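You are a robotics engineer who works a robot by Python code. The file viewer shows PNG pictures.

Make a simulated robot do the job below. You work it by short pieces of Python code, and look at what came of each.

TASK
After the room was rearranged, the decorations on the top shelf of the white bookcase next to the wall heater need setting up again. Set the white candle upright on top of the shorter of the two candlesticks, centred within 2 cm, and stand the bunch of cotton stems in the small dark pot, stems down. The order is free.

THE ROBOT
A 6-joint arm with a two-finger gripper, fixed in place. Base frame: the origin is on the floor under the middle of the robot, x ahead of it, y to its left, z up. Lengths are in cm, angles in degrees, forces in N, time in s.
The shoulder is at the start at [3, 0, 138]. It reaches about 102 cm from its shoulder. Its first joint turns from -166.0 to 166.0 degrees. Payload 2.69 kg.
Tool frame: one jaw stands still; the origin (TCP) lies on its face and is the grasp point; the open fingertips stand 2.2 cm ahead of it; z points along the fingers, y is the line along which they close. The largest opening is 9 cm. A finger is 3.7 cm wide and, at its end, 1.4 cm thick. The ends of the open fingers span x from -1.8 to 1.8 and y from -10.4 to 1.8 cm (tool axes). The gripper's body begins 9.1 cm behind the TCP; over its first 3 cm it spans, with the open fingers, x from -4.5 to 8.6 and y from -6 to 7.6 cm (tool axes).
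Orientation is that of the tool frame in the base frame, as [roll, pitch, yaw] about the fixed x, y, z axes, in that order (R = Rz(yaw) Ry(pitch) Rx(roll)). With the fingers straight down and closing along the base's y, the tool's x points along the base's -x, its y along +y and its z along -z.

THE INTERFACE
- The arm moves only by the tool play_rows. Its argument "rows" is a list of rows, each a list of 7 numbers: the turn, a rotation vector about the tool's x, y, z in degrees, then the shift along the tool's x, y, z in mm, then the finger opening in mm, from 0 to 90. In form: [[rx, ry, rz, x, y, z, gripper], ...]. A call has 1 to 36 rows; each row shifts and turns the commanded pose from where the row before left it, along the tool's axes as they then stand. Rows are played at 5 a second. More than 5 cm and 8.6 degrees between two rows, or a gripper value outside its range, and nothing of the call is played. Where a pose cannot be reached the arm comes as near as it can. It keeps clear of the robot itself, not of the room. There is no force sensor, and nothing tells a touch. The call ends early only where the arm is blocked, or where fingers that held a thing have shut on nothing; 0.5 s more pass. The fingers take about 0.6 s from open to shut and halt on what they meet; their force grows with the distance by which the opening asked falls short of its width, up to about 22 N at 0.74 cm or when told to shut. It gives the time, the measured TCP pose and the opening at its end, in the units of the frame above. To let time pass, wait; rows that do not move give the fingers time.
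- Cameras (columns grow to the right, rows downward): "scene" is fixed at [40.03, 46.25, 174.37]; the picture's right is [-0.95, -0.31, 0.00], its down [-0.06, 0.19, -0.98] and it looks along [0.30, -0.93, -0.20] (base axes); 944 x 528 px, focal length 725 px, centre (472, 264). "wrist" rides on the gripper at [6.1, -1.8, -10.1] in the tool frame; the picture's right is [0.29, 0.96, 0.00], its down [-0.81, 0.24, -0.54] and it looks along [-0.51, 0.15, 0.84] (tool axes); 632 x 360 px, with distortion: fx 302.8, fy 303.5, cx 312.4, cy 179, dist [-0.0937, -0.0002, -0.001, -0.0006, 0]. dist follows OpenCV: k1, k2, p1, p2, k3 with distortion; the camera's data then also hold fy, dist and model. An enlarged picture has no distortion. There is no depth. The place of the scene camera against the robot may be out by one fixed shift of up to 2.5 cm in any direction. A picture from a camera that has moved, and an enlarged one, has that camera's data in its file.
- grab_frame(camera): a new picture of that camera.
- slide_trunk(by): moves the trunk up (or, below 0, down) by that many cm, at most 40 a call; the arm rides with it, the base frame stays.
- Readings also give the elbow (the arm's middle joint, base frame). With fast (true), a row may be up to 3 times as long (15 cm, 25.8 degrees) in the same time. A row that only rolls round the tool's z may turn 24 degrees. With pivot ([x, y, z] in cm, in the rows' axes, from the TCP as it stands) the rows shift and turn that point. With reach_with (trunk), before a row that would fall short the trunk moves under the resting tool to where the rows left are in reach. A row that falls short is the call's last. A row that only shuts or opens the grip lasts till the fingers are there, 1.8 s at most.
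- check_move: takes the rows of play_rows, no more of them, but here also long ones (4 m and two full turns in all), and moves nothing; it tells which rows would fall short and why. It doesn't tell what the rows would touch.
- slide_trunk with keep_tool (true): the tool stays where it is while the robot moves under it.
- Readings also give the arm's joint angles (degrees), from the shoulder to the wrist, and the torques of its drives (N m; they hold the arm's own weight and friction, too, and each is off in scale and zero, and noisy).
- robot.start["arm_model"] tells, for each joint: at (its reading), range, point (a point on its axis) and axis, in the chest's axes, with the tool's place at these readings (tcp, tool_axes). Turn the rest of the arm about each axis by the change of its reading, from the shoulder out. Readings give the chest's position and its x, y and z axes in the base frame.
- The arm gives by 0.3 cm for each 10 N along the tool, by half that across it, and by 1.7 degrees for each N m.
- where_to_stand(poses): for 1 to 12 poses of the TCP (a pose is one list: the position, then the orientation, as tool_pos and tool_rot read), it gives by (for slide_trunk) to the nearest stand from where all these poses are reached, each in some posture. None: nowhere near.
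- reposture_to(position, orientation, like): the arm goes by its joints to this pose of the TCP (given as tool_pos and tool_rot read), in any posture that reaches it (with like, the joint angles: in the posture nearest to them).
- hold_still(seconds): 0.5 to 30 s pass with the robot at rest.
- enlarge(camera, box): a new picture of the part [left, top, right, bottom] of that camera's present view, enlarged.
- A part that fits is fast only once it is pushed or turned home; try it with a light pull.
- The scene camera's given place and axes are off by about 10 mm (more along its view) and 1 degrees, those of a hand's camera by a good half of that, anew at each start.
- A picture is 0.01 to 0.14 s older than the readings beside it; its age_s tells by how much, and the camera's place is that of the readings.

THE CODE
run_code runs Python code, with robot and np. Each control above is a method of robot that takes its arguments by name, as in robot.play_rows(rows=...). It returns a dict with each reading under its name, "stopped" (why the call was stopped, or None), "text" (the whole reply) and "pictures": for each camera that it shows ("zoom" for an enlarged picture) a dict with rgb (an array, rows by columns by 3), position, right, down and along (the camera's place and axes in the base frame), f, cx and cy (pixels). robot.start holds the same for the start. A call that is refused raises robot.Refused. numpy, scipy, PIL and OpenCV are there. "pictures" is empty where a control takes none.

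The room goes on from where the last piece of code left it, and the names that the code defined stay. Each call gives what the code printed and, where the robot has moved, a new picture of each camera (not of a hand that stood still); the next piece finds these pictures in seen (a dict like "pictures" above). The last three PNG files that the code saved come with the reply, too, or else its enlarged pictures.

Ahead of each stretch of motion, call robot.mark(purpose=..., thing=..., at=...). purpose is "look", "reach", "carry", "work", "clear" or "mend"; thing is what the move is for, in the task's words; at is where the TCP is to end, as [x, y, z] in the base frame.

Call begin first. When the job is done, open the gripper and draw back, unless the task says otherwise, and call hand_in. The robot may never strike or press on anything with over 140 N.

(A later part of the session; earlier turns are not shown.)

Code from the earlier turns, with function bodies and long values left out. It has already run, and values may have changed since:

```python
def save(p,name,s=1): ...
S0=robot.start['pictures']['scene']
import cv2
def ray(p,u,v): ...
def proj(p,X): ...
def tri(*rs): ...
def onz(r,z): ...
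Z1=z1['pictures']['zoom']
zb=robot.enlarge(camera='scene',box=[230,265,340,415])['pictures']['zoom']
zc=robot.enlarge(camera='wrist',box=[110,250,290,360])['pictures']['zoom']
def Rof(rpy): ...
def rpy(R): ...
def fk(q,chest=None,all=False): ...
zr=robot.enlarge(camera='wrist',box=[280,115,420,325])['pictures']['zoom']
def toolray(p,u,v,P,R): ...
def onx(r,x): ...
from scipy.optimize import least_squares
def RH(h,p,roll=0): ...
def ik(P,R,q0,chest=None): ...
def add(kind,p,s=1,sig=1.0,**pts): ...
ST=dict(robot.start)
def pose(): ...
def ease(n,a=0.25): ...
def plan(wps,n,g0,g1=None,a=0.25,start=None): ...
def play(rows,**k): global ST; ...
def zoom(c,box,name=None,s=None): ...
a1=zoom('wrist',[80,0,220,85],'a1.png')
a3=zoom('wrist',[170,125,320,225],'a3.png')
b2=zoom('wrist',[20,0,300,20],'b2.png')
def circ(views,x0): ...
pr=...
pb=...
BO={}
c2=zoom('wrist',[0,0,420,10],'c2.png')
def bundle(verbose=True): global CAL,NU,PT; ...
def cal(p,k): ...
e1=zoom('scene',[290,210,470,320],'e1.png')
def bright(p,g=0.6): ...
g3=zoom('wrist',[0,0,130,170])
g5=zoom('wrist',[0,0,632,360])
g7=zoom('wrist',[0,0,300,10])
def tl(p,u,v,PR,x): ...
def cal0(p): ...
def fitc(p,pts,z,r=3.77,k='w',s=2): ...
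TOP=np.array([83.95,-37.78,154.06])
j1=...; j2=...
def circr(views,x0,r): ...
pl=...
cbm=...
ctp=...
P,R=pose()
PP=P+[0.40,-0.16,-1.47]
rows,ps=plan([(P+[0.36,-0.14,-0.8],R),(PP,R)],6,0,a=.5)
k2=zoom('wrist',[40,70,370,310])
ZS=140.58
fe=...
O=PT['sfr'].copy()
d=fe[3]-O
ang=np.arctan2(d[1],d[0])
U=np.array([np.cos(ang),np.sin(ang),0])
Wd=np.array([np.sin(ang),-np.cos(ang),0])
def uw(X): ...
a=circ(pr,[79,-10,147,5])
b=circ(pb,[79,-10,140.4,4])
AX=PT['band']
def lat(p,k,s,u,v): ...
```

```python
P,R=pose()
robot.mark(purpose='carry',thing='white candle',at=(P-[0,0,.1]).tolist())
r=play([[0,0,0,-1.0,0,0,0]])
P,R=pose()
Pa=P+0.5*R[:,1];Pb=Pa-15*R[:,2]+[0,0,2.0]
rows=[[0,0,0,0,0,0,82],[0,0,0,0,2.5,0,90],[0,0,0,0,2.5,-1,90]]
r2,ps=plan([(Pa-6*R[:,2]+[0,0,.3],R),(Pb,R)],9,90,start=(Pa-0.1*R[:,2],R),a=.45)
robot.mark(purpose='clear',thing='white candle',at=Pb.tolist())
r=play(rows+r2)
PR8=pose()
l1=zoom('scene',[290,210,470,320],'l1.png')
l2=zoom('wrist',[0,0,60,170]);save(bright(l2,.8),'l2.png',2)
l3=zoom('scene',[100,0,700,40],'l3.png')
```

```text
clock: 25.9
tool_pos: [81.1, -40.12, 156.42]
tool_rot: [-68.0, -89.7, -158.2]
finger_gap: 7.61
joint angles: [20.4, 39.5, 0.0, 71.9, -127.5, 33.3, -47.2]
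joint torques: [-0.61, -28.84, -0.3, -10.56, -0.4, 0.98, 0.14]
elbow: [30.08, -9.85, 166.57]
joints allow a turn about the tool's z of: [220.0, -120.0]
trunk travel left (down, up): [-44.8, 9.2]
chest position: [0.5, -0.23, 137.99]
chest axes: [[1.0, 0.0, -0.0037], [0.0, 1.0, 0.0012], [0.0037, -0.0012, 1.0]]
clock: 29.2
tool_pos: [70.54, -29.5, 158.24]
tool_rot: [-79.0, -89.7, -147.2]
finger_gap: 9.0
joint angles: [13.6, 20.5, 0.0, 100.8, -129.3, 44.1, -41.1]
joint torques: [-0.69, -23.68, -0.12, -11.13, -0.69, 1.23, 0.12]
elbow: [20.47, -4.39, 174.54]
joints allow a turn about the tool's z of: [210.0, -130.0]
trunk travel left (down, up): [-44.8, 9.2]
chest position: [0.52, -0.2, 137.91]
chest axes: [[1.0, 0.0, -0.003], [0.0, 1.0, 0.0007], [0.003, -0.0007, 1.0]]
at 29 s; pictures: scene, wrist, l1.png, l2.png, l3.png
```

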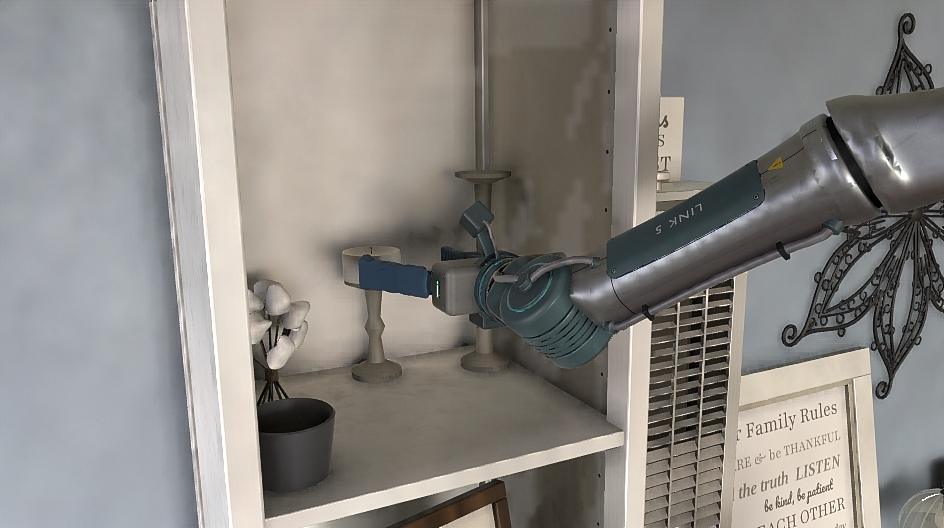

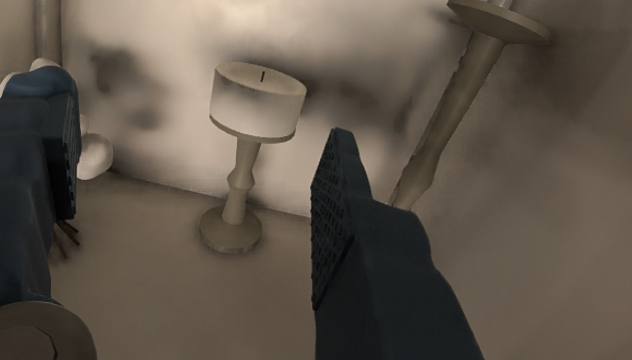

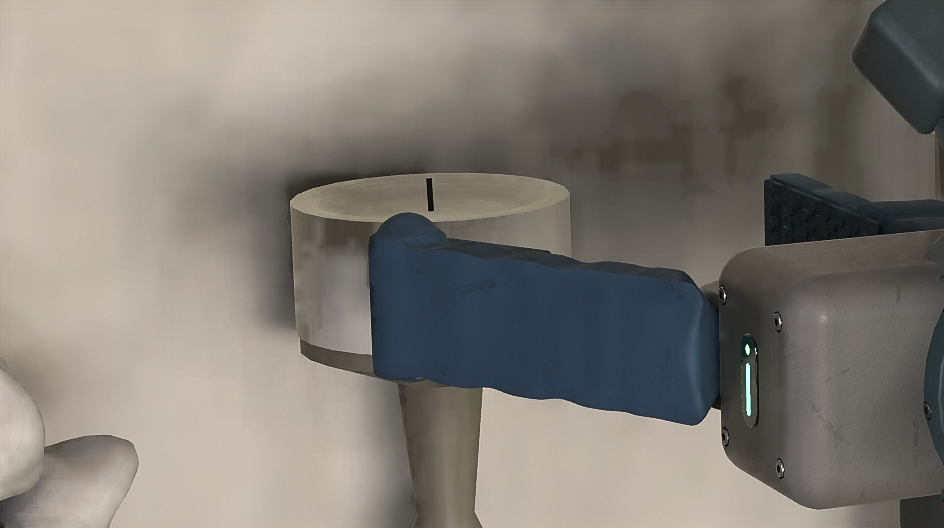

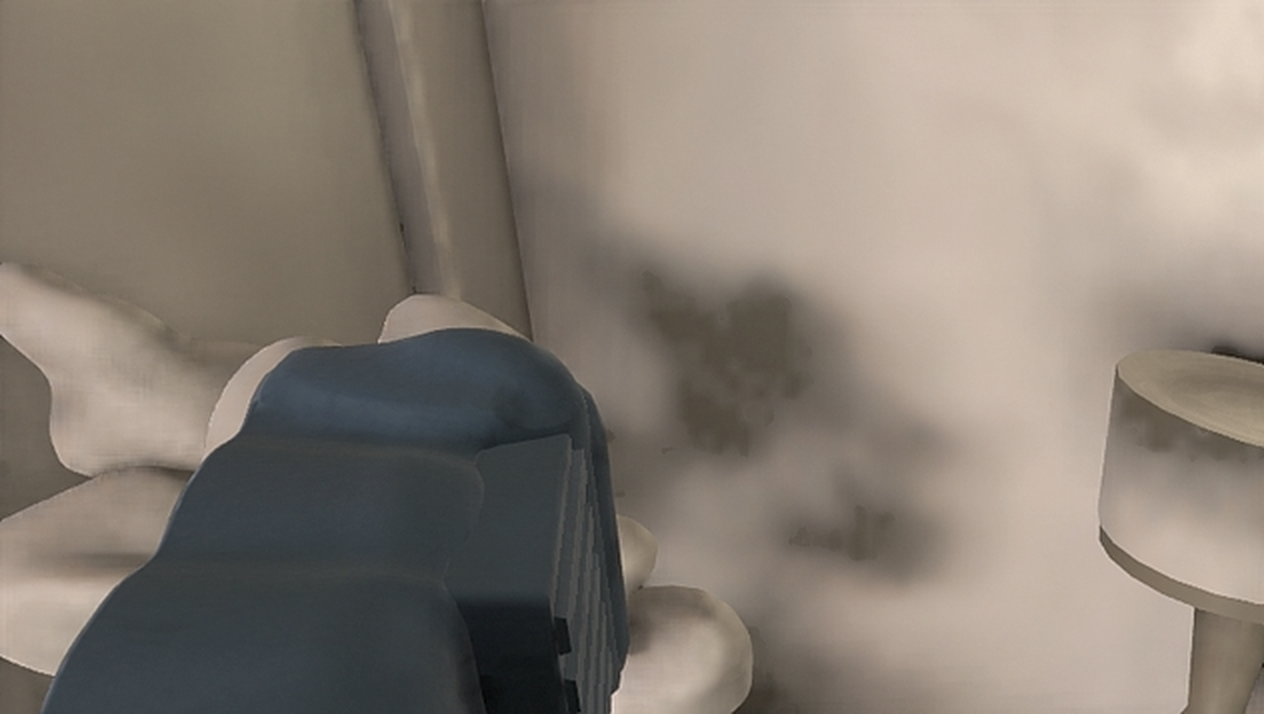

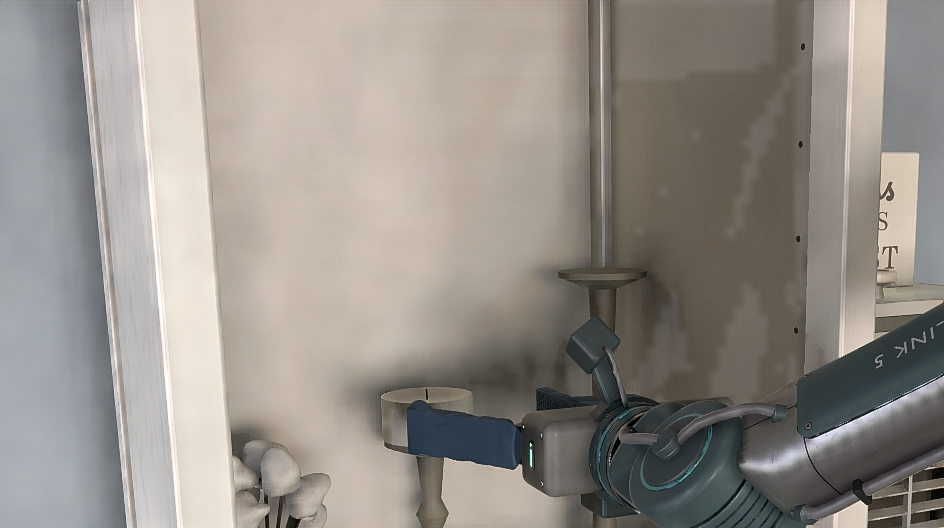

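```python
m0=zoom('wrist',[190,50,330,260])
RB=RH(-23,15);PA=np.array([76.0,-17.1,156.0])
rows,ps=plan([(PA,RB)],11,90,48,a=.45)
q=np.array(ST['joint angles'])
for p_,r_ in ps[::2]+[(np.array(x),RB) for x in [(81,-19.3,150.5),(85.7,-21.2,148.9),(85,-20.5,156),(75,-9.5,156),(75,-9.5,149.3)]]:
    q,e=ik(p_,r_,q,ST['chest position']);print(p_.round(1),q.round(),uw(fk(q,ST['chest position'],True)[2][5]))
c=robot.check_move(rows=rows);print(c['text'])
if 'every row' in c['text']:
    robot.mark(purpose='reach',thing='bunch of cotton stems',at=[85.7,-21.2,148.9])
    r=play(rows);PR9=pose()
    n0=zoom('wrist',[0,0,632,360]);save(bright(n0,.7),'n0.png',2)
    n1=zoom('scene',[230,230,420,400],'n1.png')
```

```text
[ 70.7 -29.2 158.2] [  13.   21.    0.  100. -129.   44.  -41.] [ 15.06  -9.27 158.3 ]
[ 71.5 -27.3 157.8] [  12.   20.    0.  101. -129.   40.  -42.] [ 15.54  -9.99 158.93]
[ 72.9 -24.1 157.3] [  11.   19.    0.  100. -130.   33.  -43.] [ 16.36 -10.86 159.94]
[ 74.4 -20.8 156.7] [  10.   19.    0.   99. -129.   26.  -45.] [ 17.3  -11.41 161.01]
[ 75.5 -18.1 156.2] [   9.   19.    0.   98. -128.   20.  -47.] [ 18.16 -11.58 161.85]
[ 76.  -17.1 156. ] [   9.   19.    0.   97. -127.   17.  -48.] [ 18.51 -11.59 162.17]
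[ 81.  -19.3 150.5] [  10.   29.    0.   91. -138.   19.  -37.] [ 20.49  -6.49 156.66]
[ 85.7 -21.2 148.9] [  11.   36.    0.   80. -134.   16.  -42.] [ 22.47  -1.83 155.06]
[ 85.  -20.5 156. ] [  11.   32.    0.   76. -104.   12.  -72.] [ 22.47  -2.81 162.17]
[ 75.   -9.5 156. ] [   0.   17.    0.  100. -115.   24.  -56.] [ 23.18 -17.66 162.17]
[ 75.   -9.5 149.3] [   0.   21.    0.  106. -131.   29.  -39.] [ 23.18 -17.66 155.46]
every row is in reach
clock: 32.6
tool_pos: [75.67, -17.16, 155.98]
tool_rot: [179.9, -74.7, -23.3]
finger_gap: 4.83
joint angles: [8.9, 18.2, 0.0, 97.5, -125.6, 17.1, -49.3]
joint torques: [-0.87, -22.18, -0.22, -12.07, -0.47, 1.08, 0.16]
elbow: [19.23, -2.65, 175.4]
joints allow a turn about the tool's z of: [220.0, -120.0]
trunk travel left (down, up): [-44.8, 9.2]
chest position: [0.51, -0.16, 137.91]
chest axes: [[1.0, 0.0, -0.0029], [0.0, 1.0, 0.0005], [0.0029, -0.0005, 1.0]]
at 33 s; pictures: scene, wrist, n0.png, n1.png
```

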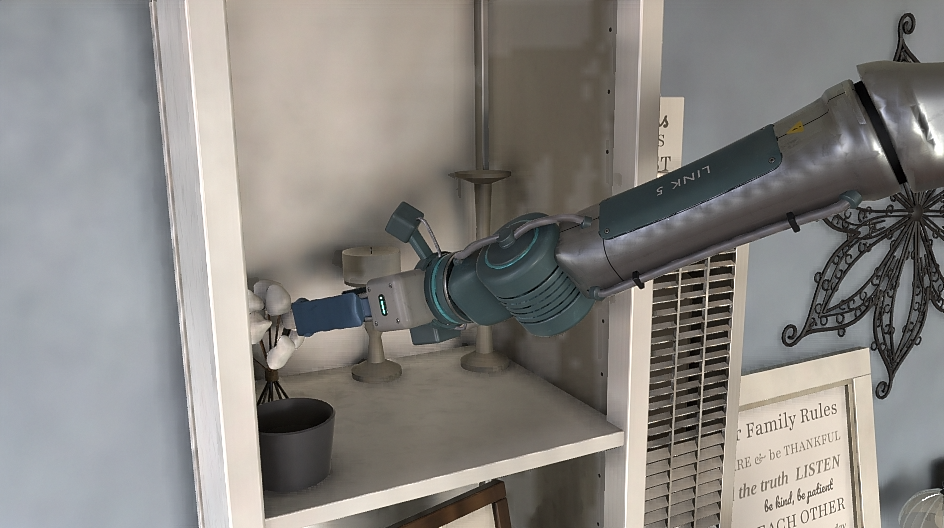

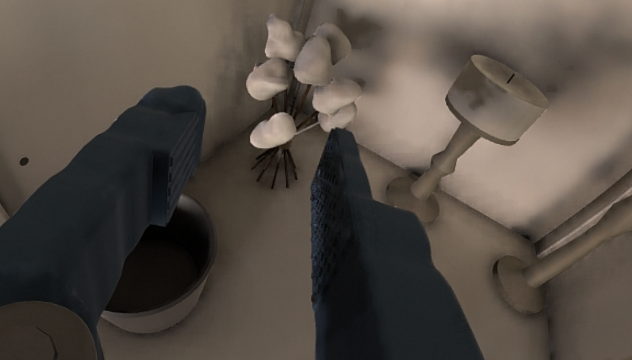

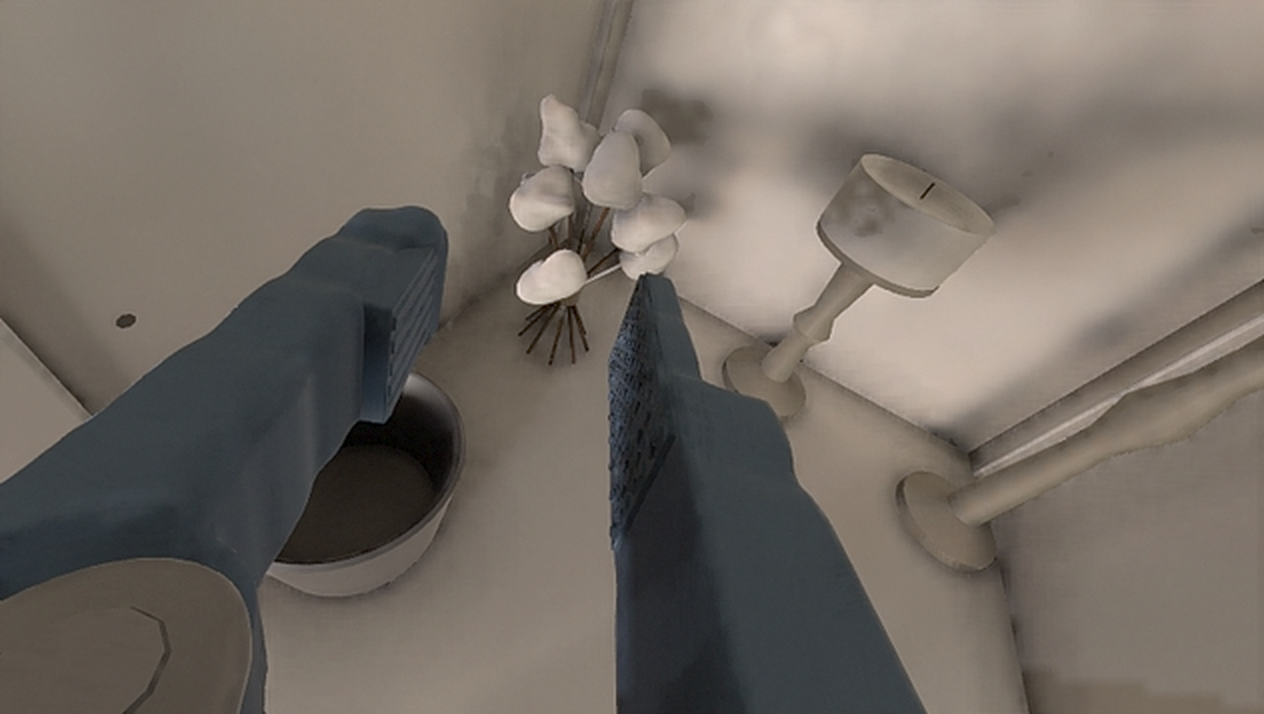

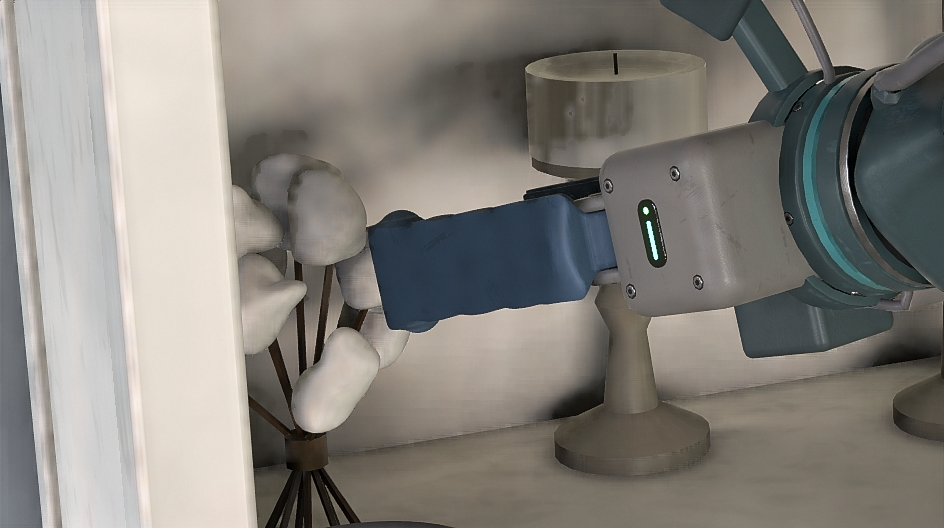

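```python
o1=zoom('wrist',[230,5,380,195]);save(bright(o1,.8),'o1.png',2)
o2=zoom('wrist',[235,95,345,195]);save(bright(o2,.8),'o2.png',2)
o3=zoom('wrist',[80,185,240,340]);save(bright(o3,.6),'o3.png',2)
o4=zoom('wrist',[235,8,370,135])
```

```text
at 33 s; pictures: o1.png, o2.png, o3.png
```

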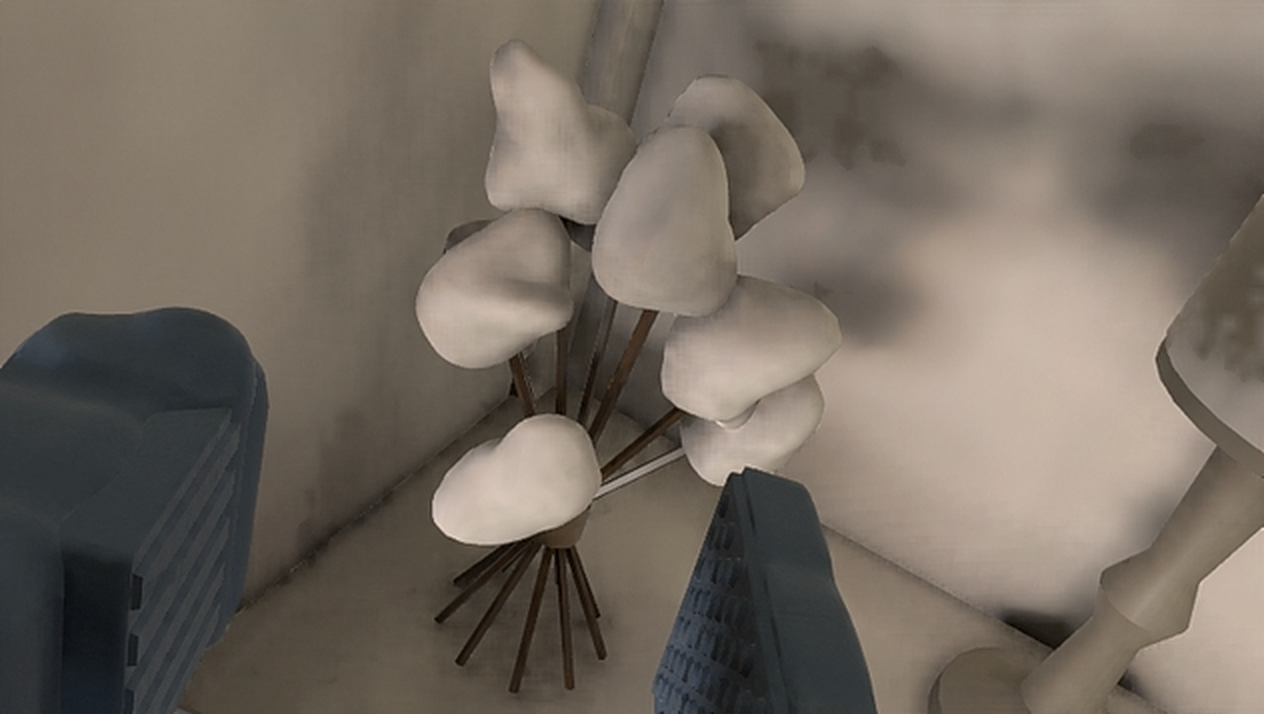

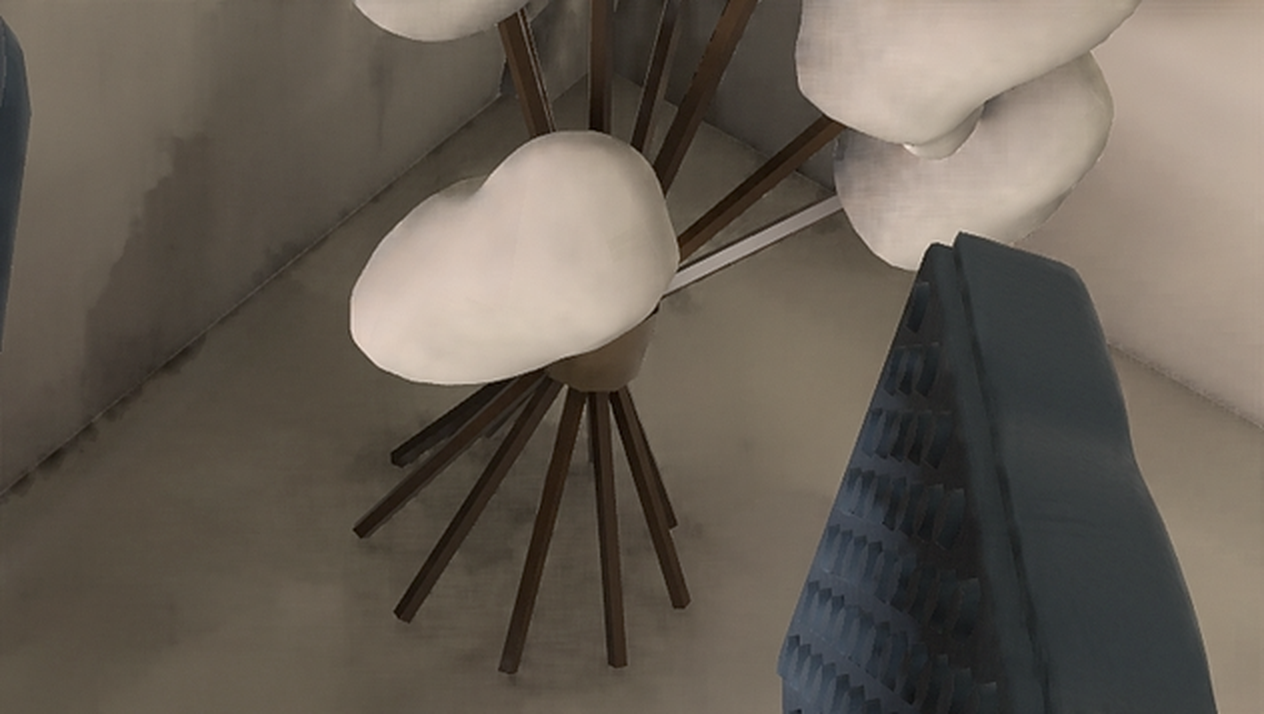

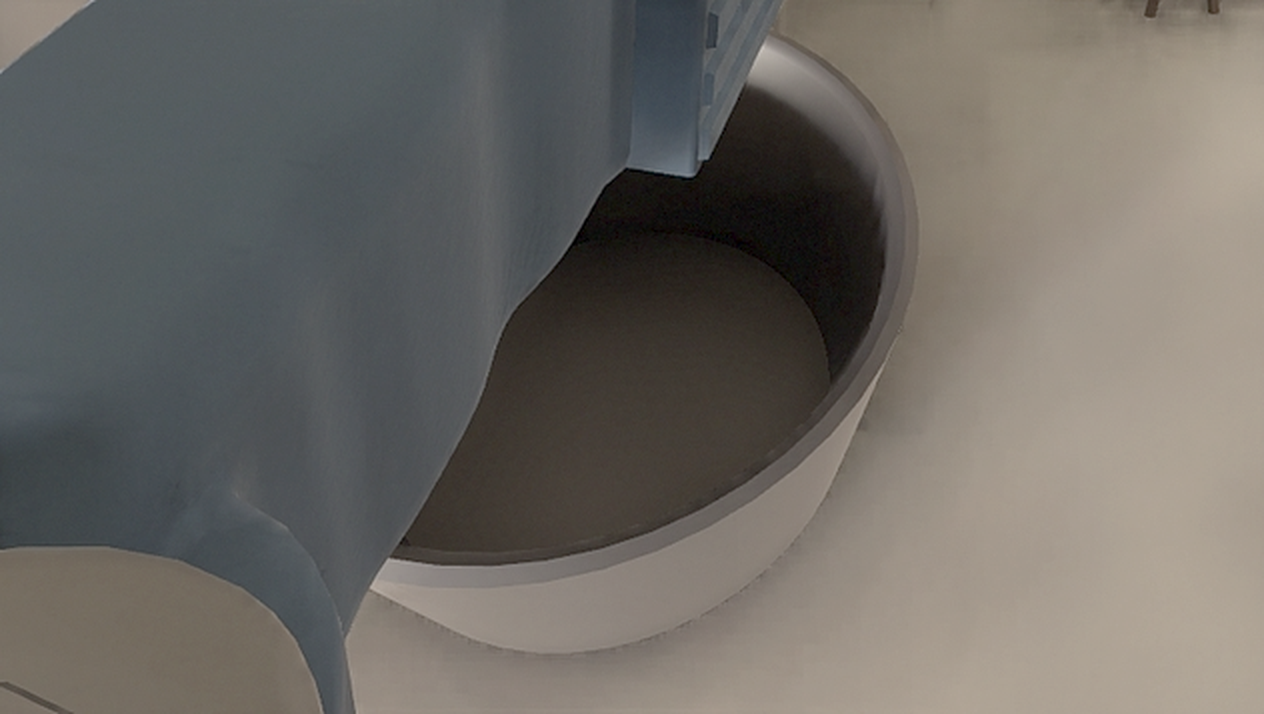

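```python
save(bright(g3,.8),'g3.png',2);save(bright(o4,.8),'o4.png',2)
```

```text
at 33 s; pictures: g3.png, o4.png
```

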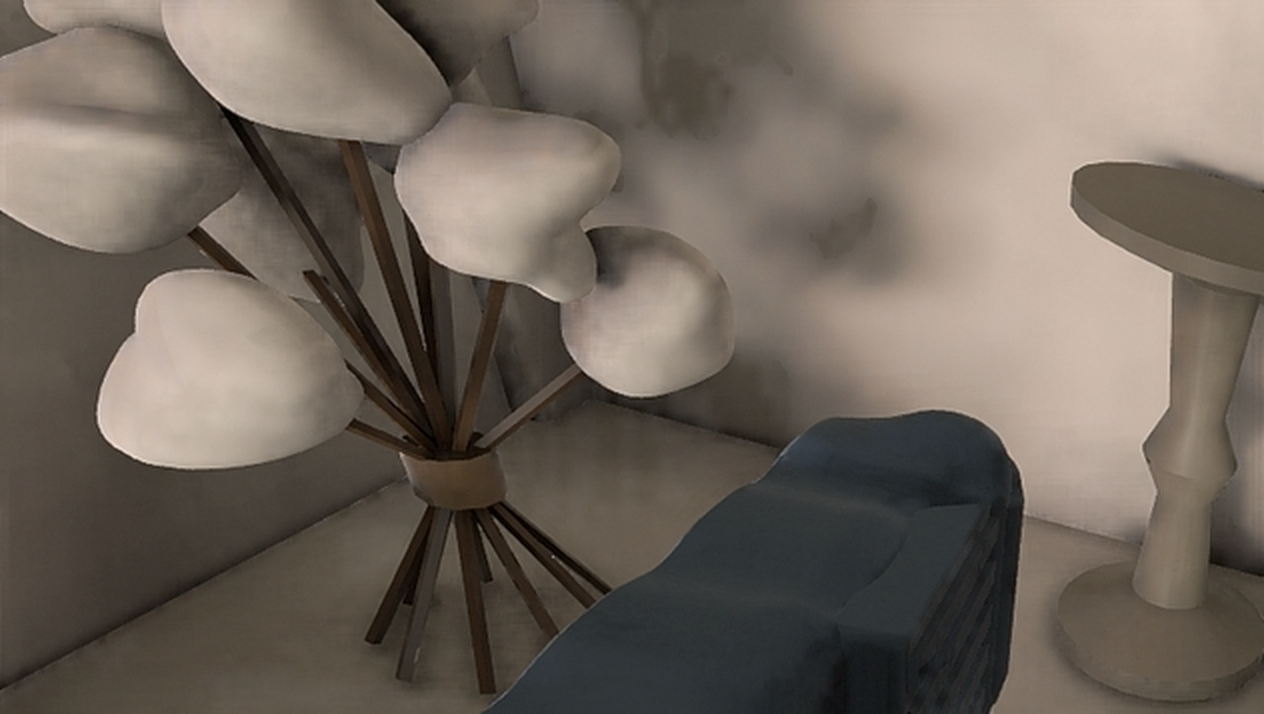

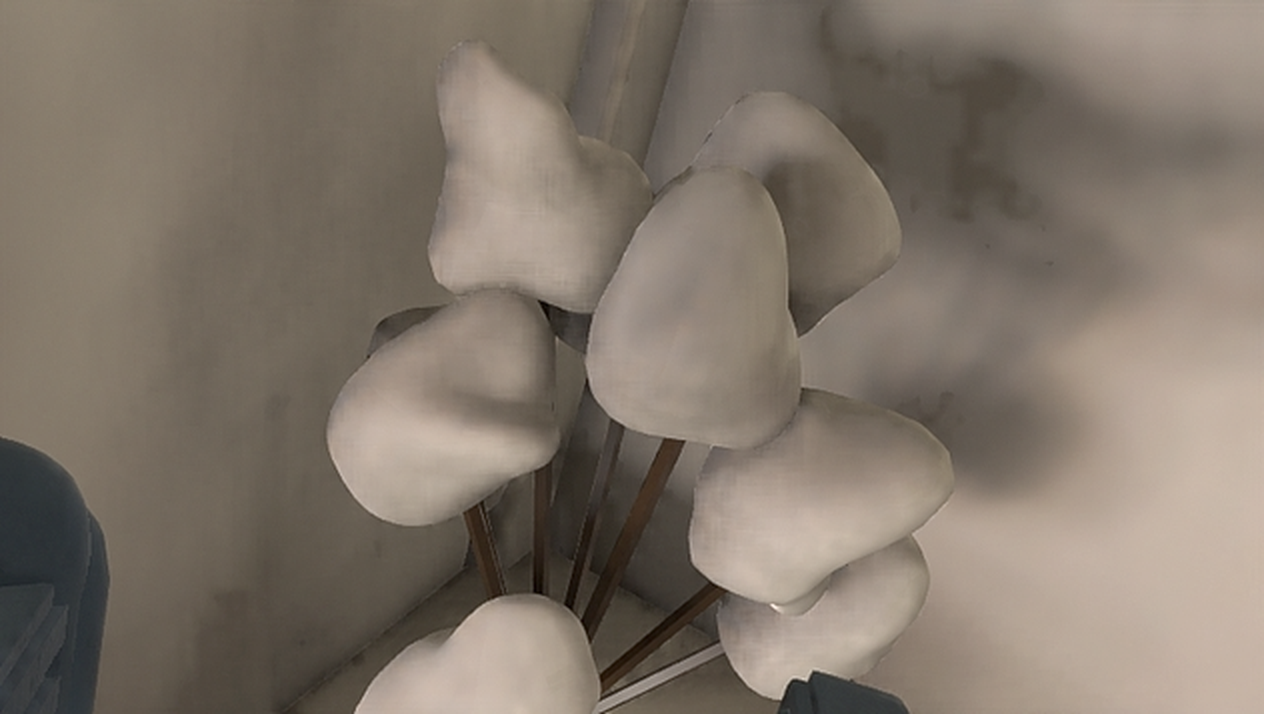

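```python
add('w',o2,2,sig=.6,f1=(358,534),f2=(402,617),f3=(508,670),f4=(618,666),f5=(682,606))
add('w',o1,2,sig=.8,knob=(1146,603))
add('w',n0,2,hl=(126,321))
bundle()
pr2=[pr[1],pr[2],(Z1,'s',1,[(503,327),(430,300),(370,307),(350,377),(400,377)]),(o3,'w',2,[(777,35),(840,75),(890,135),(917,225),(905,320),(868,400),(800,468),(700,532),(600,570),(490,587),(380,580)])]
pri=[(o3,'w',2,[(390,559),(500,565),(600,550),(700,510),(790,449),(860,375),(897,290),(903,220),(880,140),(830,80)])]
pb2=pb+[(o3,'w',2,[(470,637),(560,653),(650,637),(740,592),(800,535),(828,490)])]
RIM=circ(pr2,[79.6,-10,146.6,4.5]);BASE=circ(pb2,[79.6,-10,140.6,3.7]);print(RIM,BASE)
PC=(RIM[0][:2]+BASE[0][:2])/2
print('inner r',[round(float(np.linalg.norm(onz(ray(cal(o3,'w'),u/2,v/2),RIM[0][2])[:2]-RIM[0][:2])),2) for u,v in pri[0][3]])
for z in (140.6,140.9,141.2,141.5,142):
    print(z,[round(float(np.linalg.norm(onz(ray(cal(o3,'w'),u/2,v/2),z)[:2]-BASE[0][:2])),2) for u,v in [(580,241),(660,231),(730,246),(790,286),(820,332),(831,380)]])
SIL={
'FL':[(zb,'s',1,[(468,248),(487,256),(507,280),(500,305),(485,330),(470,350),(445,367),(420,365),(408,340),(413,308),(438,286),(450,258)]),
 (a1,'w',2,[(545,74),(585,88),(615,120),(640,155),(650,190),(638,235),(610,272),(570,291),(520,296),(470,287),(437,262),(427,228),(440,180),(465,148),(487,130),(500,98),(518,79)]),
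 (zc,'w',1.5,[(352,262),(362,238),(385,224),(420,221),(442,226),(450,240),(441,258),(415,278),(395,293),(375,298),(356,287)]),
 (g3,'w',2,[(97,410),(108,370),(133,333),(138,298),(160,274),(200,268),(250,278),(300,308),(340,350),(363,395),(345,430),(290,457),(210,468),(140,460),(105,440)]),
 (o2,'w',2,[(350,320),(358,277),(390,232),(440,193),(480,178),(510,153),(545,134),(590,130),(635,150),(660,185),(679,255),(660,305),(610,343),(540,370),(460,384),(400,378),(362,352)])],
'LM':[(zb,'s',1,[(350,170),(370,165),(400,190),(420,196),(425,206),(405,235),(388,265),(370,277),(356,277)]),
 (b2,'w',2,[(478,140),(488,110),(520,87),(550,78),(578,92),(601,150),(590,178),(565,200),(535,207),(503,192),(483,165)]),
 (zc,'w',1.5,[(323,395),(340,348),(370,328),(400,321),(418,332),(423,355),(410,378),(375,402),(340,412)]),
 (g3,'w',2,[(0,58),(60,36),(110,27),(160,37),(0,212),(60,241),(125,253),(180,238),(225,203),(243,170)]),
 (o4,'w',2,[(328,430),(345,385),(390,345),(450,305),(495,289),(535,302),(553,335),(557,400),(560,440),(540,468),(490,497),(440,522),(400,525),(360,505),(335,468)])],
'RM':[(zb,'s',1,[(497,131),(520,126),(550,126),(562,140),(556,165),(540,195),(525,218),(490,228),(470,220),(460,190)]),
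 (b2,'w',2,[(715,120),(760,125),(790,135),(799,158),(785,182),(767,200),(767,232),(752,243),(733,230),(700,220),(684,190),(682,160)]),
 (zc,'w',1.5,[(175,338),(188,316),(220,299),(232,278),(250,270),(285,288),(293,305),(280,335),(245,358),(215,367),(185,356)]),
 (g3,'w',2,[(395,185),(403,150),(460,103),(530,110),(590,125),(618,150),(615,185),(582,222),(595,275),(570,302),(520,285),(450,268),(412,235)]),
 (o4,'w',2,[(805,388),(870,402),(925,428),(952,465),(945,502),(900,540),(832,575),(820,605),(790,614),(730,592),(697,560),(692,500),(710,452)])],
'FT':[(zb,'s',1,[(405,110),(412,82),(432,69),(455,72),(478,92),(491,115),(492,150),(475,168),(445,177),(415,174),(407,155)]),
 (b2,'w',2,[(597,75),(600,35),(612,8),(655,3),(675,32),(692,72),(712,115),(705,136),(680,143),(635,135),(607,113)]),
 (zc,'w',1.5,[(229,385),(240,360),(265,347),(295,350),(318,365),(321,385),(308,412),(280,440),(252,458),(234,448),(231,420)]),
 (g7,'w',2,[(30,0),(25,70),(35,120),(85,175),(140,200),(265,215),(300,195),(315,165),(290,120),(240,75),(190,0)]),
 (o4,'w',2,[(586,355),(600,305),(635,235),(665,190),(705,166),(750,175),(778,215),(790,300),(802,385),(785,430),(740,448),(660,436),(600,405)])],
'LT':[(zb,'s',1,[(343,86),(360,100),(385,120),(399,140),(392,157),(365,163)]),
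 (b2,'w',2,[(497,10),(503,55),(515,78),(590,88),(570,5),(600,18)]),
 (zc,'w',1.5,[(361,416),(358,432),(346,455),(343,490),(330,506),(315,498),(298,455),(290,440)]),
 (l2,'w',2,[(10,263),(80,285),(160,320),(0,332),(45,375),(50,440),(80,476),(190,470)]),
 (o4,'w',2,[(470,41),(445,55),(438,100),(447,160),(429,245),(440,283),(590,312),(495,55),(520,82),(565,108),(582,137),(625,155),(652,195)])],
'BT':[(zb,'s',1,[(364,95),(364,72),(378,56),(400,50),(440,56),(462,70),(402,158)]),
 (b2,'w',2,[(700,0),(730,28),(744,58),(730,80),(710,100)]),
 (zc,'w',1.5,[(157,435),(170,412),(220,385),(160,455),(178,483),(205,490),(232,465)]),
 (g7,'w',2,[(345,0),(385,35),(402,75),(380,105),(335,140)]),
 (o4,'w',2,[(697,160),(725,115),(760,92),(800,98),(850,145),(885,190),(901,245),(870,283),(805,335)])],
'LL':[(b2,'w',2,[(515,200),(528,222),(562,246)]),(a1,'w',2,[(378,55),(410,100),(470,137),(537,50)]),
 (g3,'w',2,[(205,222),(225,255),(270,290),(310,302),(362,280),(364,225),(345,165)]),
 (o4,'w',2,[(368,352),(378,322),(410,308),(440,307)]),(zb,'s',1,[(403,162),(402,185)])]}
import itertools
def basis(d):
    from scipy.special import lpmv
    from math import factorial as F
    ph=np.arctan2(d[...,1],d[...,0]);out=[];ls=[]
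    for l in range(6):
        for m in range(l+1):
            Pm=lpmv(m,l,np.clip(d[...,2],-1,1))*np.sqrt((2*l+1)*F(l-m)/F(l+m)*(2 if m else 1))
            out.append(Pm*np.cos(m*ph));ls.append(l)
            if m: out.append(Pm*np.sin(m*ph));ls.append(l)
    return np.stack(out,-1),np.array(ls)
N=1500;i=np.arange(N)+.5;zz=1-2*i/N;DIRS=np.stack([np.sqrt(1-zz**2)*np.cos(i*2.39996),np.sqrt(1-zz**2)*np.sin(i*2.39996),zz],1)
SH={};CEN={}
C0={'FL':BO['front low'],'LM':BO['left mid'],'RM':BO['right mid'],'FT':BO['front top'],'LT':BO['left top'],'BT':BO['back top'],'LL':np.array([93.8,-21.4,149.3])}
for n,vs in SIL.items():
    rs=[ray(cal(p,k),u/s,v/s) for p,k,s,pts in vs for u,v in pts]
    oo=np.array([r_[0] for r_ in rs]);dd=np.array([r_[1] for r_ in rs])
    c=least_squares(lambda x:np.r_[np.linalg.norm(np.cross(x-oo,dd),axis=1)-1.75,.1*(x-C0[n])],C0[n]).x
    t=((c-oo)*dd).sum(1)[:,None]+np.linspace(-2.2,2.2,45);X=oo[:,None]+t[...,None]*dd[:,None]-c
    rr=np.linalg.norm(X,axis=-1);Bm,ls=basis(X/rr[...,None]);a0=np.zeros(len(ls));a0[0]=1.7
    sg=np.array([.1,.12,.09,.06,.03,.015])[ls]
    s=least_squares(lambda a:np.r_[(rr-Bm@a).min(1)/.05,(a-a0)/sg],a0)
    SH[n]=c+DIRS*(basis(DIRS)[0]@s.x)[:,None];CEN[n]=c
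    print(n,c.round(2),'rms',(np.sqrt(np.mean(s.fun[:len(rs)]**2))*.05).round(3),'z',SH[n][:,2].min().round(2),SH[n][:,2].max().round(2),'u ext',((SH[n]-PT['band'])@U).max().round(2))
def drawviews(P,R,name,extra=None):
    im=np.full((700,1800,3),255,np.uint8);cols=dict(FL=(220,0,0),LM=(0,150,0),RM=(0,0,220),FT=(200,150,0),LT=(0,170,170),BT=(170,0,170),LL=(120,120,120))
    for k,(a,b) in enumerate([(1,0),(2,0),(1,2)]):
        def px(T): return np.stack([300+600*k+45*(T[...,a]-(-1.5 if a==1 else 2)),480-45*T[...,b]],-1).astype(int)
        for g in range(-7,9):
            for ax,ot in ((a,b),(b,a)):
                T=np.zeros((2,3));T[:,ax]=g;T[:,ot]=[-4,5];q=px(T);cv2.line(im,tuple(map(int,q[0])),tuple(map(int,q[1])),(0,0,0) if g==0 else (225,225,225),1)
        for n in SH:
            if k==2 and n in('FT','LT','BT'): continue
            for q in px((SH[n]-P)@R): cv2.circle(im,tuple(map(int,q)),1,cols[n],-1)
            q=px((np.array([PT['band'],CEN[n]])-P)@R);cv2.line(im,tuple(map(int,q[0])),tuple(map(int,q[1])),cols[n],3)
        for lo,hi in extra or []:
            q=px(np.array([lo,hi]));cv2.rectangle(im,tuple(map(int,q[0])),tuple(map(int,q[1])),(0,0,0),2)
    save(im,name)
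for h in (-10,-23,-35,-45,-55):
  for ro in (0,10,20):
    R=RH(h,15,ro);T=(SH['FL']-CEN['FL'])@R;print(h,ro,T[T[:,1].argmin()].round(2),T[T[:,1].argmax()].round(2))
R=RH(-23,15);drawviews(CEN['FL']+1.8*R[:,1],R,'v.png',[((-1.85,0,-4),(1.85,1.4,2.2)),((-1.85,-5.8,-4),(1.85,-4.4,1.6))])
```

```text
scene [-1.54 -0.12  0.33  0.48 -0.6   0.52] wrist [-0.43  0.08  0.25  1.2   0.75 -0.05] [0.1  0.1  0.21 0.18 0.17 0.27] cost 21.5
[-0.01 -0.01  0.01  0.08 -0.   -0.02]
[ 0.02 -0.06  0.01  0.12 -0.03 -0.04]
[-0.05  0.07 -0.01 -0.01  0.12  0.07]
[ 0.02  0.02 -0.01 -0.06  0.02 -0.04]
[-0.   -0.03  0.    0.07 -0.    0.01]
band [ 89.69 -22.21 145.39] [0.27 0.16 0.21] [0.5, 0.5, 0.2, 0.4]
f1 [ 90.17 -19.78 140.83] [0.27 0.15 0.23] [0.3, 0.1, 0.1, 0.5, 0.7]
f2 [ 88.48 -20.04 140.88] [0.25 0.15 0.22] [0.3, 0.1, 0.4, 0.2, 0.1]
f3 [ 87.38 -21.32 140.87] [0.24 0.15 0.22] [0.5, 0.2, 0.1, 0.1, 0.4]
f4 [ 87.3  -22.99 140.9 ] [0.25 0.16 0.22] [0.3, 0.0, 0.4, 0.0]
f5 [ 88.37 -24.32 140.88] [0.27 0.16 0.23] [0.4, 0.1, 0.4, 0.2]
h3 [ 53.13 -33.93 158.  ] [0.27 1.04 0.25] [0.0, 0.0]
h4 [ 53.11 -33.92 164.38] [0.23 0.73 0.16] [0.1, 0.2]
heat [ 36.5  -70.77 163.96] [0.48 2.92 0.33] [0.1, 0.1]
hl [ 81.7   -5.1  151.59] [0.25 0.16 0.24] [0.1, 0.4, 0.2]
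knob [ 83.89 -37.72 147.35] [0.27 0.24 0.2 ] [0.2, 0.5, 0.6, 0.4, 0.4, 0.3]
lab [ 45.39 -61.25 162.81] [0.27 2.74 0.26] [0.1, 0.1]
sfr [ 49.94 -29.41 140.55] [0.15 0.27 0.23] [0.1, 0.1]
stop [ 83.81 -37.52 154.09] [0.37 0.36 0.2 ] [0.1, 0.1]
wickb [ 63.39 -21.7  143.79] [0.16 0.15 0.18] [0.2, 0.3, 0.5, 0.2]
wickt [ 63.44 -21.75 144.7 ] [0.16 0.15 0.17] [0.2, 0.4, 0.7, 0.3]
(array([ 79.57,  -9.97, 146.63,   4.48]), np.float64(0.23)) (array([ 79.6 , -10.04, 140.6 ,   3.68]), np.float64(0.08))
inner r [4.21, 4.21, 4.25, 4.25, 4.27, 4.33, 4.32, 4.31, 4.3, 4.27]
140.6 [3.7, 3.66, 3.56, 3.44, 3.37, 3.32]
140.9 [3.52, 3.49, 3.42, 3.35, 3.32, 3.31]
141.2 [3.33, 3.32, 3.27, 3.25, 3.27, 3.3]
141.5 [3.15, 3.15, 3.13, 3.16, 3.22, 3.3]
142 [2.85, 2.86, 2.9, 3.02, 3.16, 3.3]
FL [ 86.53 -19.62 149.12] rms 0.03 z 147.51 151.19 u ext 1.16
LM [ 89.62 -19.28 151.91] rms 0.037 z 150.24 153.54 u ext 3.54
RM [ 87.35 -24.13 152.39] rms 0.048 z 150.32 153.97 u ext -1.45
FT [ 88.22 -22.06 154.36] rms 0.028 z 152.75 156.36 u ext 0.3
LT [ 91.39 -20.4  154.22] rms 0.131 z 152.85 156.14 u ext 4.04
BT [ 90.45 -23.81 154.8 ] rms 0.023 z 152.9 156.44 u ext 0.89
LL [ 90.21 -20.1  151.23] rms 0.352 z 149.3 153.52 u ext 3.76
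-10 0 [-0.71 -1.75  0.06] [ 0.36  1.55 -0.44]
-10 10 [-0.83 -1.62  0.11] [ 0.43  1.49 -0.22]
-10 20 [-0.92 -1.46  0.15] [0.13 1.45 0.39]
-23 0 [-0.69 -1.7  -0.11] [ 0.46  1.61 -0.32]
-23 10 [-0.79 -1.57 -0.06] [ 0.62  1.52 -0.21]
-23 20 [-0.89 -1.42 -0.01] [ 0.66  1.41 -0.2 ]
-35 0 [-0.82 -1.63 -0.28] [ 0.55  1.63 -0.22]
-35 10 [-0.75 -1.5  -0.19] [ 0.71  1.52 -0.1 ]
-35 20 [-0.69 -1.37 -0.09] [ 0.74  1.4  -0.1 ]
-45 0 [-0.8  -1.56 -0.2 ] [ 0.61  1.62 -0.17]
-45 10 [-0.68 -1.43 -0.26] [ 0.77  1.51 -0.05]
-45 20 [-0.51 -1.33 -0.11] [ 0.79  1.38 -0.05]
-55 0 [-0.77 -1.49 -0.12] [ 0.56  1.6  -0.  ]
-55 10 [-0.51 -1.39  0.32] [0.72 1.48 0.11]
-55 20 [-0.48 -1.31  0.39] [0.84 1.34 0.  ]
at 33 s; pictures: v.png
```

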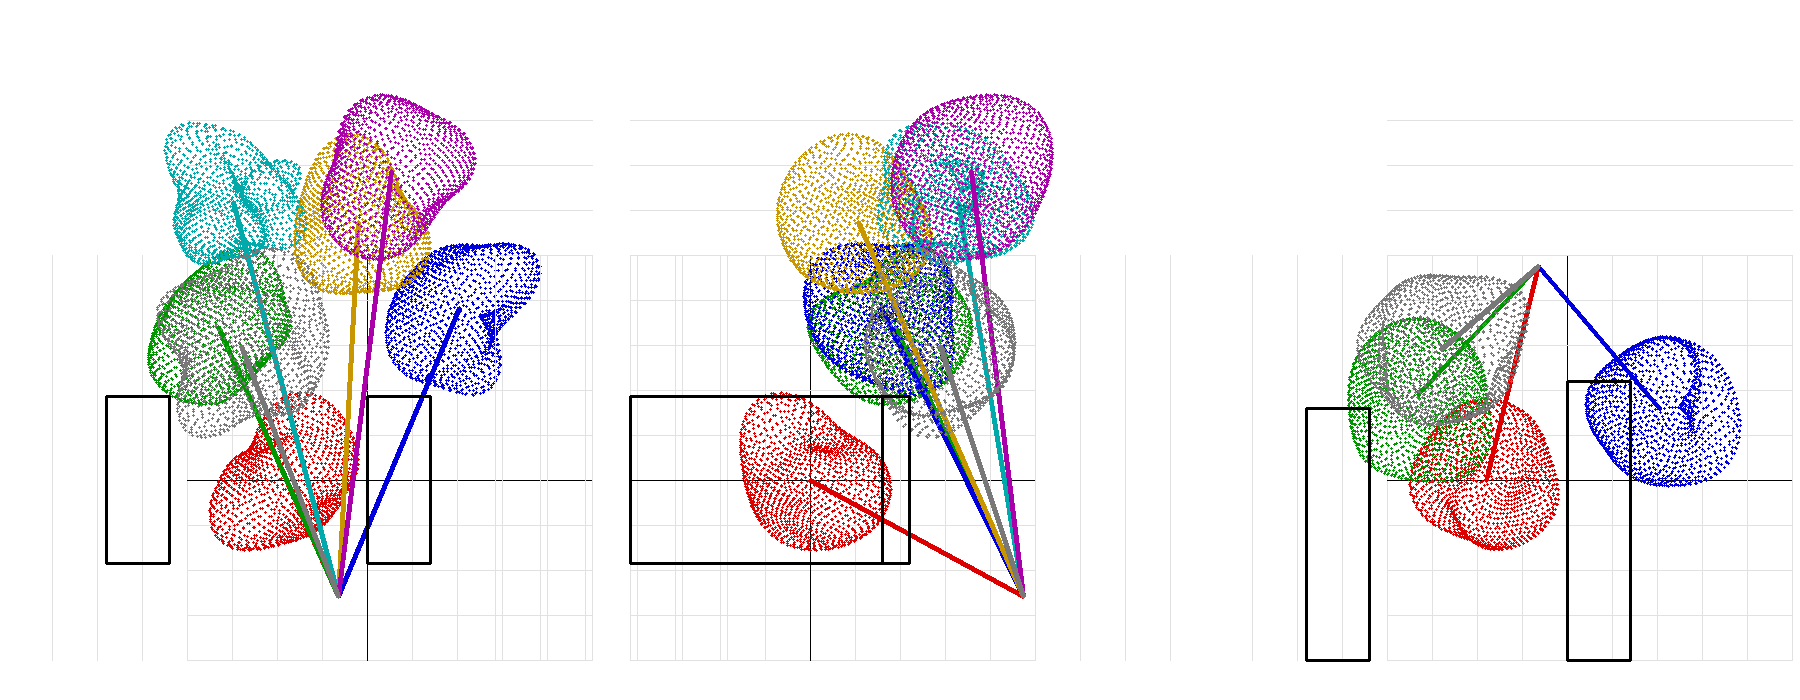

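```python
rs=[ray(cal(p,k),u/s,v/s) for p,k,s,pts in SIL['LL'][:4] for u,v in pts]
oo=np.array([r_[0] for r_ in rs]);dd=np.array([r_[1] for r_ in rs]);AX=PT['band'].copy()
s=least_squares(lambda x:np.r_[np.linalg.norm(np.cross(x-oo,dd),axis=1)-1.8,np.linalg.norm(x[:2]-AX[:2])-4.15],C0['LL'])
CEN['LL']=s.x;SH['LL']=s.x+1.85*DIRS;d=s.x-AX;print(s.x,s.fun.round(1),np.degrees(np.arctan2(d[1],d[0])),d@U+1.85)
RB=RH(-23,15)
PF=CEN['FL']+RB@np.array([-0.42,1.61+0.5,-0.2])
PF0=PF-3.6*RB[:,2]
rows,ps=plan([(PF-6.5*RB[:,2]+[0,0,0.8],RB),(PF0,RB)],9,48,a=.45)
c=robot.check_move(rows=rows);print(PF,PF0,c['text'])
if 'every row' in c['text']:
    robot.mark(purpose='reach',thing='bunch of cotton stems',at=PF.tolist())
    r=play(rows);PR10=pose()
    p1=zoom('wrist',[130,0,420,280]);save(bright(p1,.7),'p1.png',2)
    p2=zoom('scene',[230,270,440,470],'p2.png')
```

```text
[ 93.69463449 -21.0315878  149.70827872] [-0.2 -0.1  0.1 -0.2 -0.   0.1 -0.6 -0.6 -0.3  0.1  0.2  0.  -0.4 -0.3
 -0.   0.1 -0.1 -0.3  0. ] 16.420226299996727 5.511629922337009
[ 85.43005499 -21.44204835 148.76337263] [ 82.22915311 -20.08334611 149.6951212 ] every row is in reach
clock: 34.8
tool_pos: [82.57, -20.05, 149.73]
tool_rot: [-178.5, -74.9, -24.3]
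finger_gap: 4.83
joint angles: [10.9, 30.6, 0.0, 88.2, -139.4, 17.7, -35.7]
joint torques: [-1.02, -27.15, -0.18, -11.74, -0.34, 1.44, 0.12]
elbow: [26.74, -4.19, 170.75]
joints allow a turn about the tool's z of: [210.0, -140.0]
trunk travel left (down, up): [-44.8, 9.2]
chest position: [0.42, -0.15, 137.86]
chest axes: [[1.0, 0.0, -0.0035], [0.0, 1.0, 0.0006], [0.0035, -0.0006, 1.0]]
at 35 s; pictures: scene, wrist, p1.png, p2.png
```

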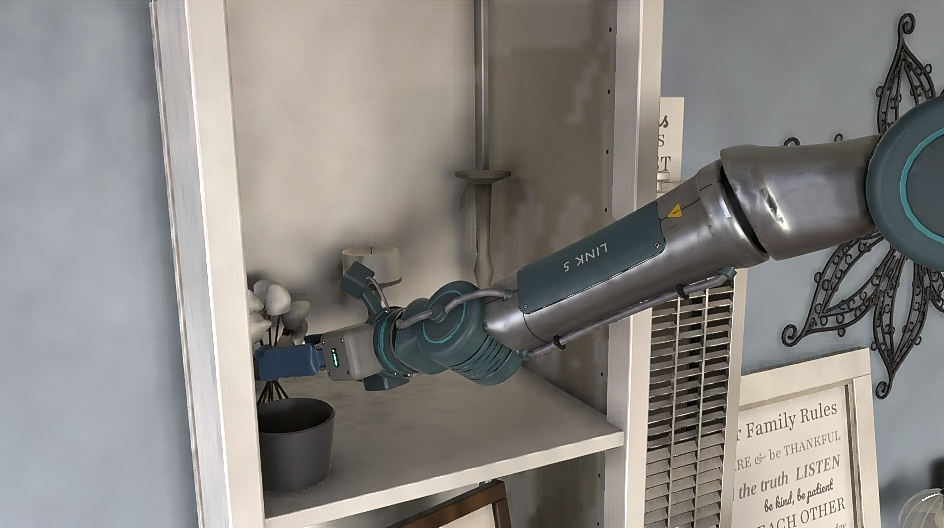

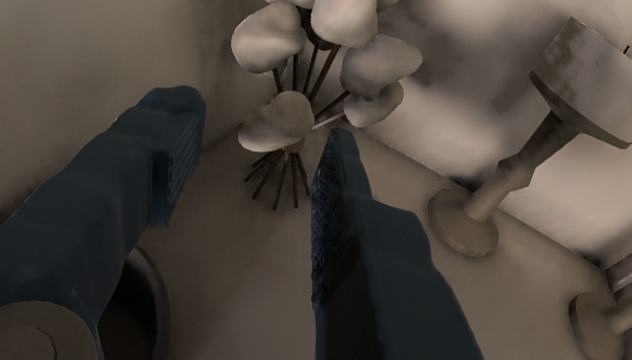

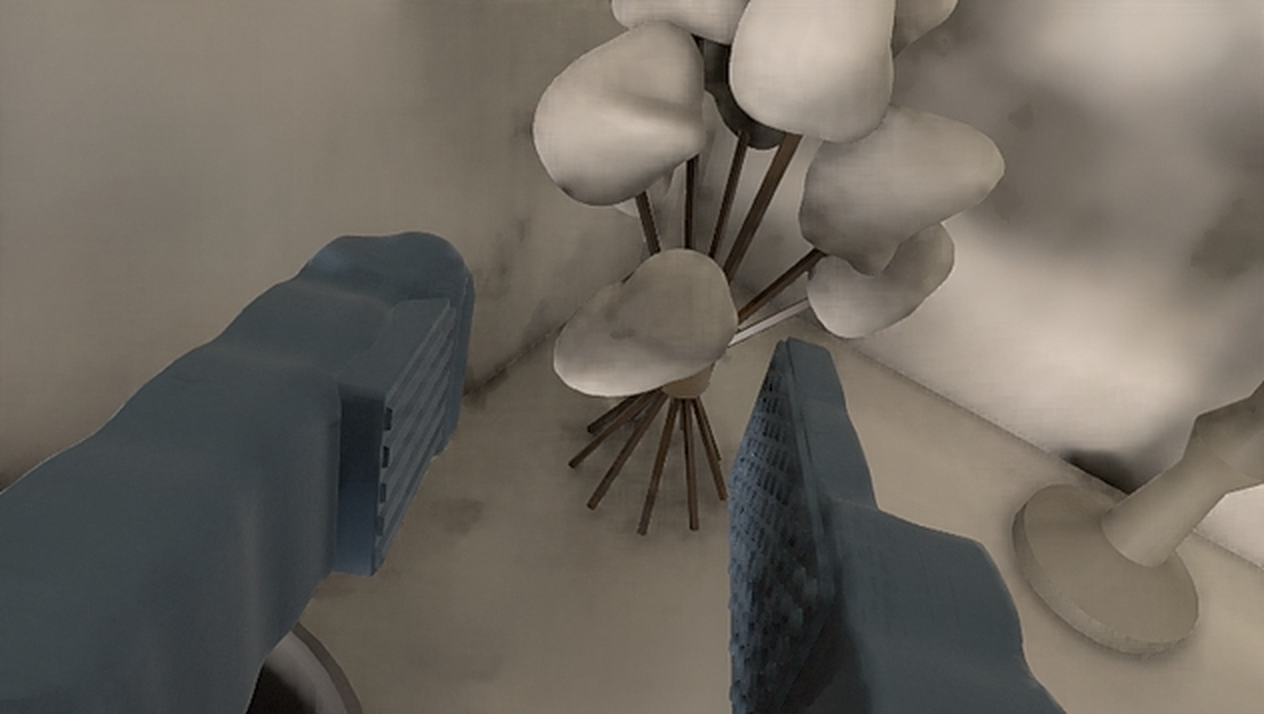

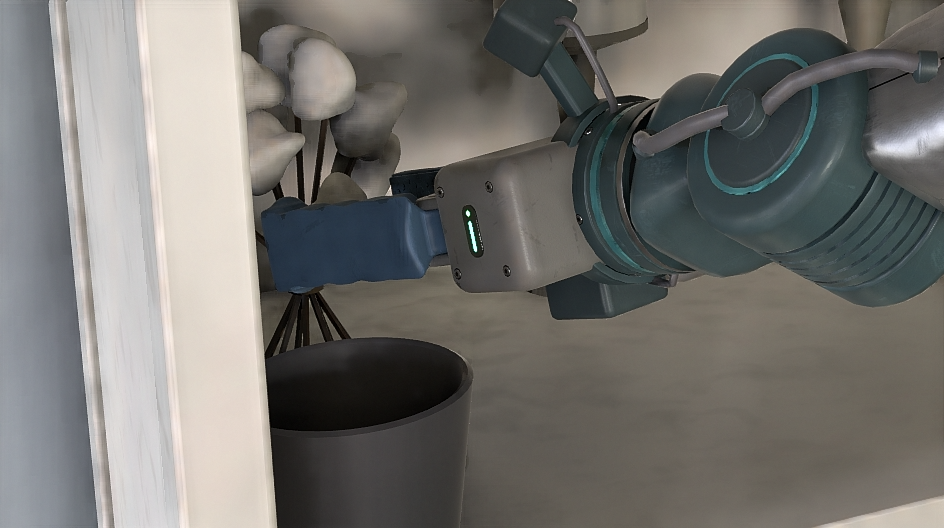

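```python
def overlay(p,k,name,s=2,T=None):
    im=cv2.resize(bright(p,.7),None,fx=s,fy=s,interpolation=cv2.INTER_CUBIC);q=cal(p,k)
    f=(lambda X:X) if T is None else T
    for n in SH:
        h=cv2.convexHull((s*proj(q,f(SH[n]))).astype(np.int32));cv2.polylines(im,[h],True,(255,0,0),1)
    for n in ('f1','f2','f3','f4','f5','band'):
        cv2.circle(im,tuple(map(int,s*proj(q,f(PT[n]))[0])),3,(0,255,0),1)
    save(im,name)
overlay(p1,'w','ov.png')
P,R=pose();print(R.T@(CEN['FL']-P),R.T@(PF-P))
```

```text
[ 0.30288254 -1.93289624  3.5263219 ] [-0.10497522  0.17868012  3.31800169]
at 35 s; pictures: ov.png
```

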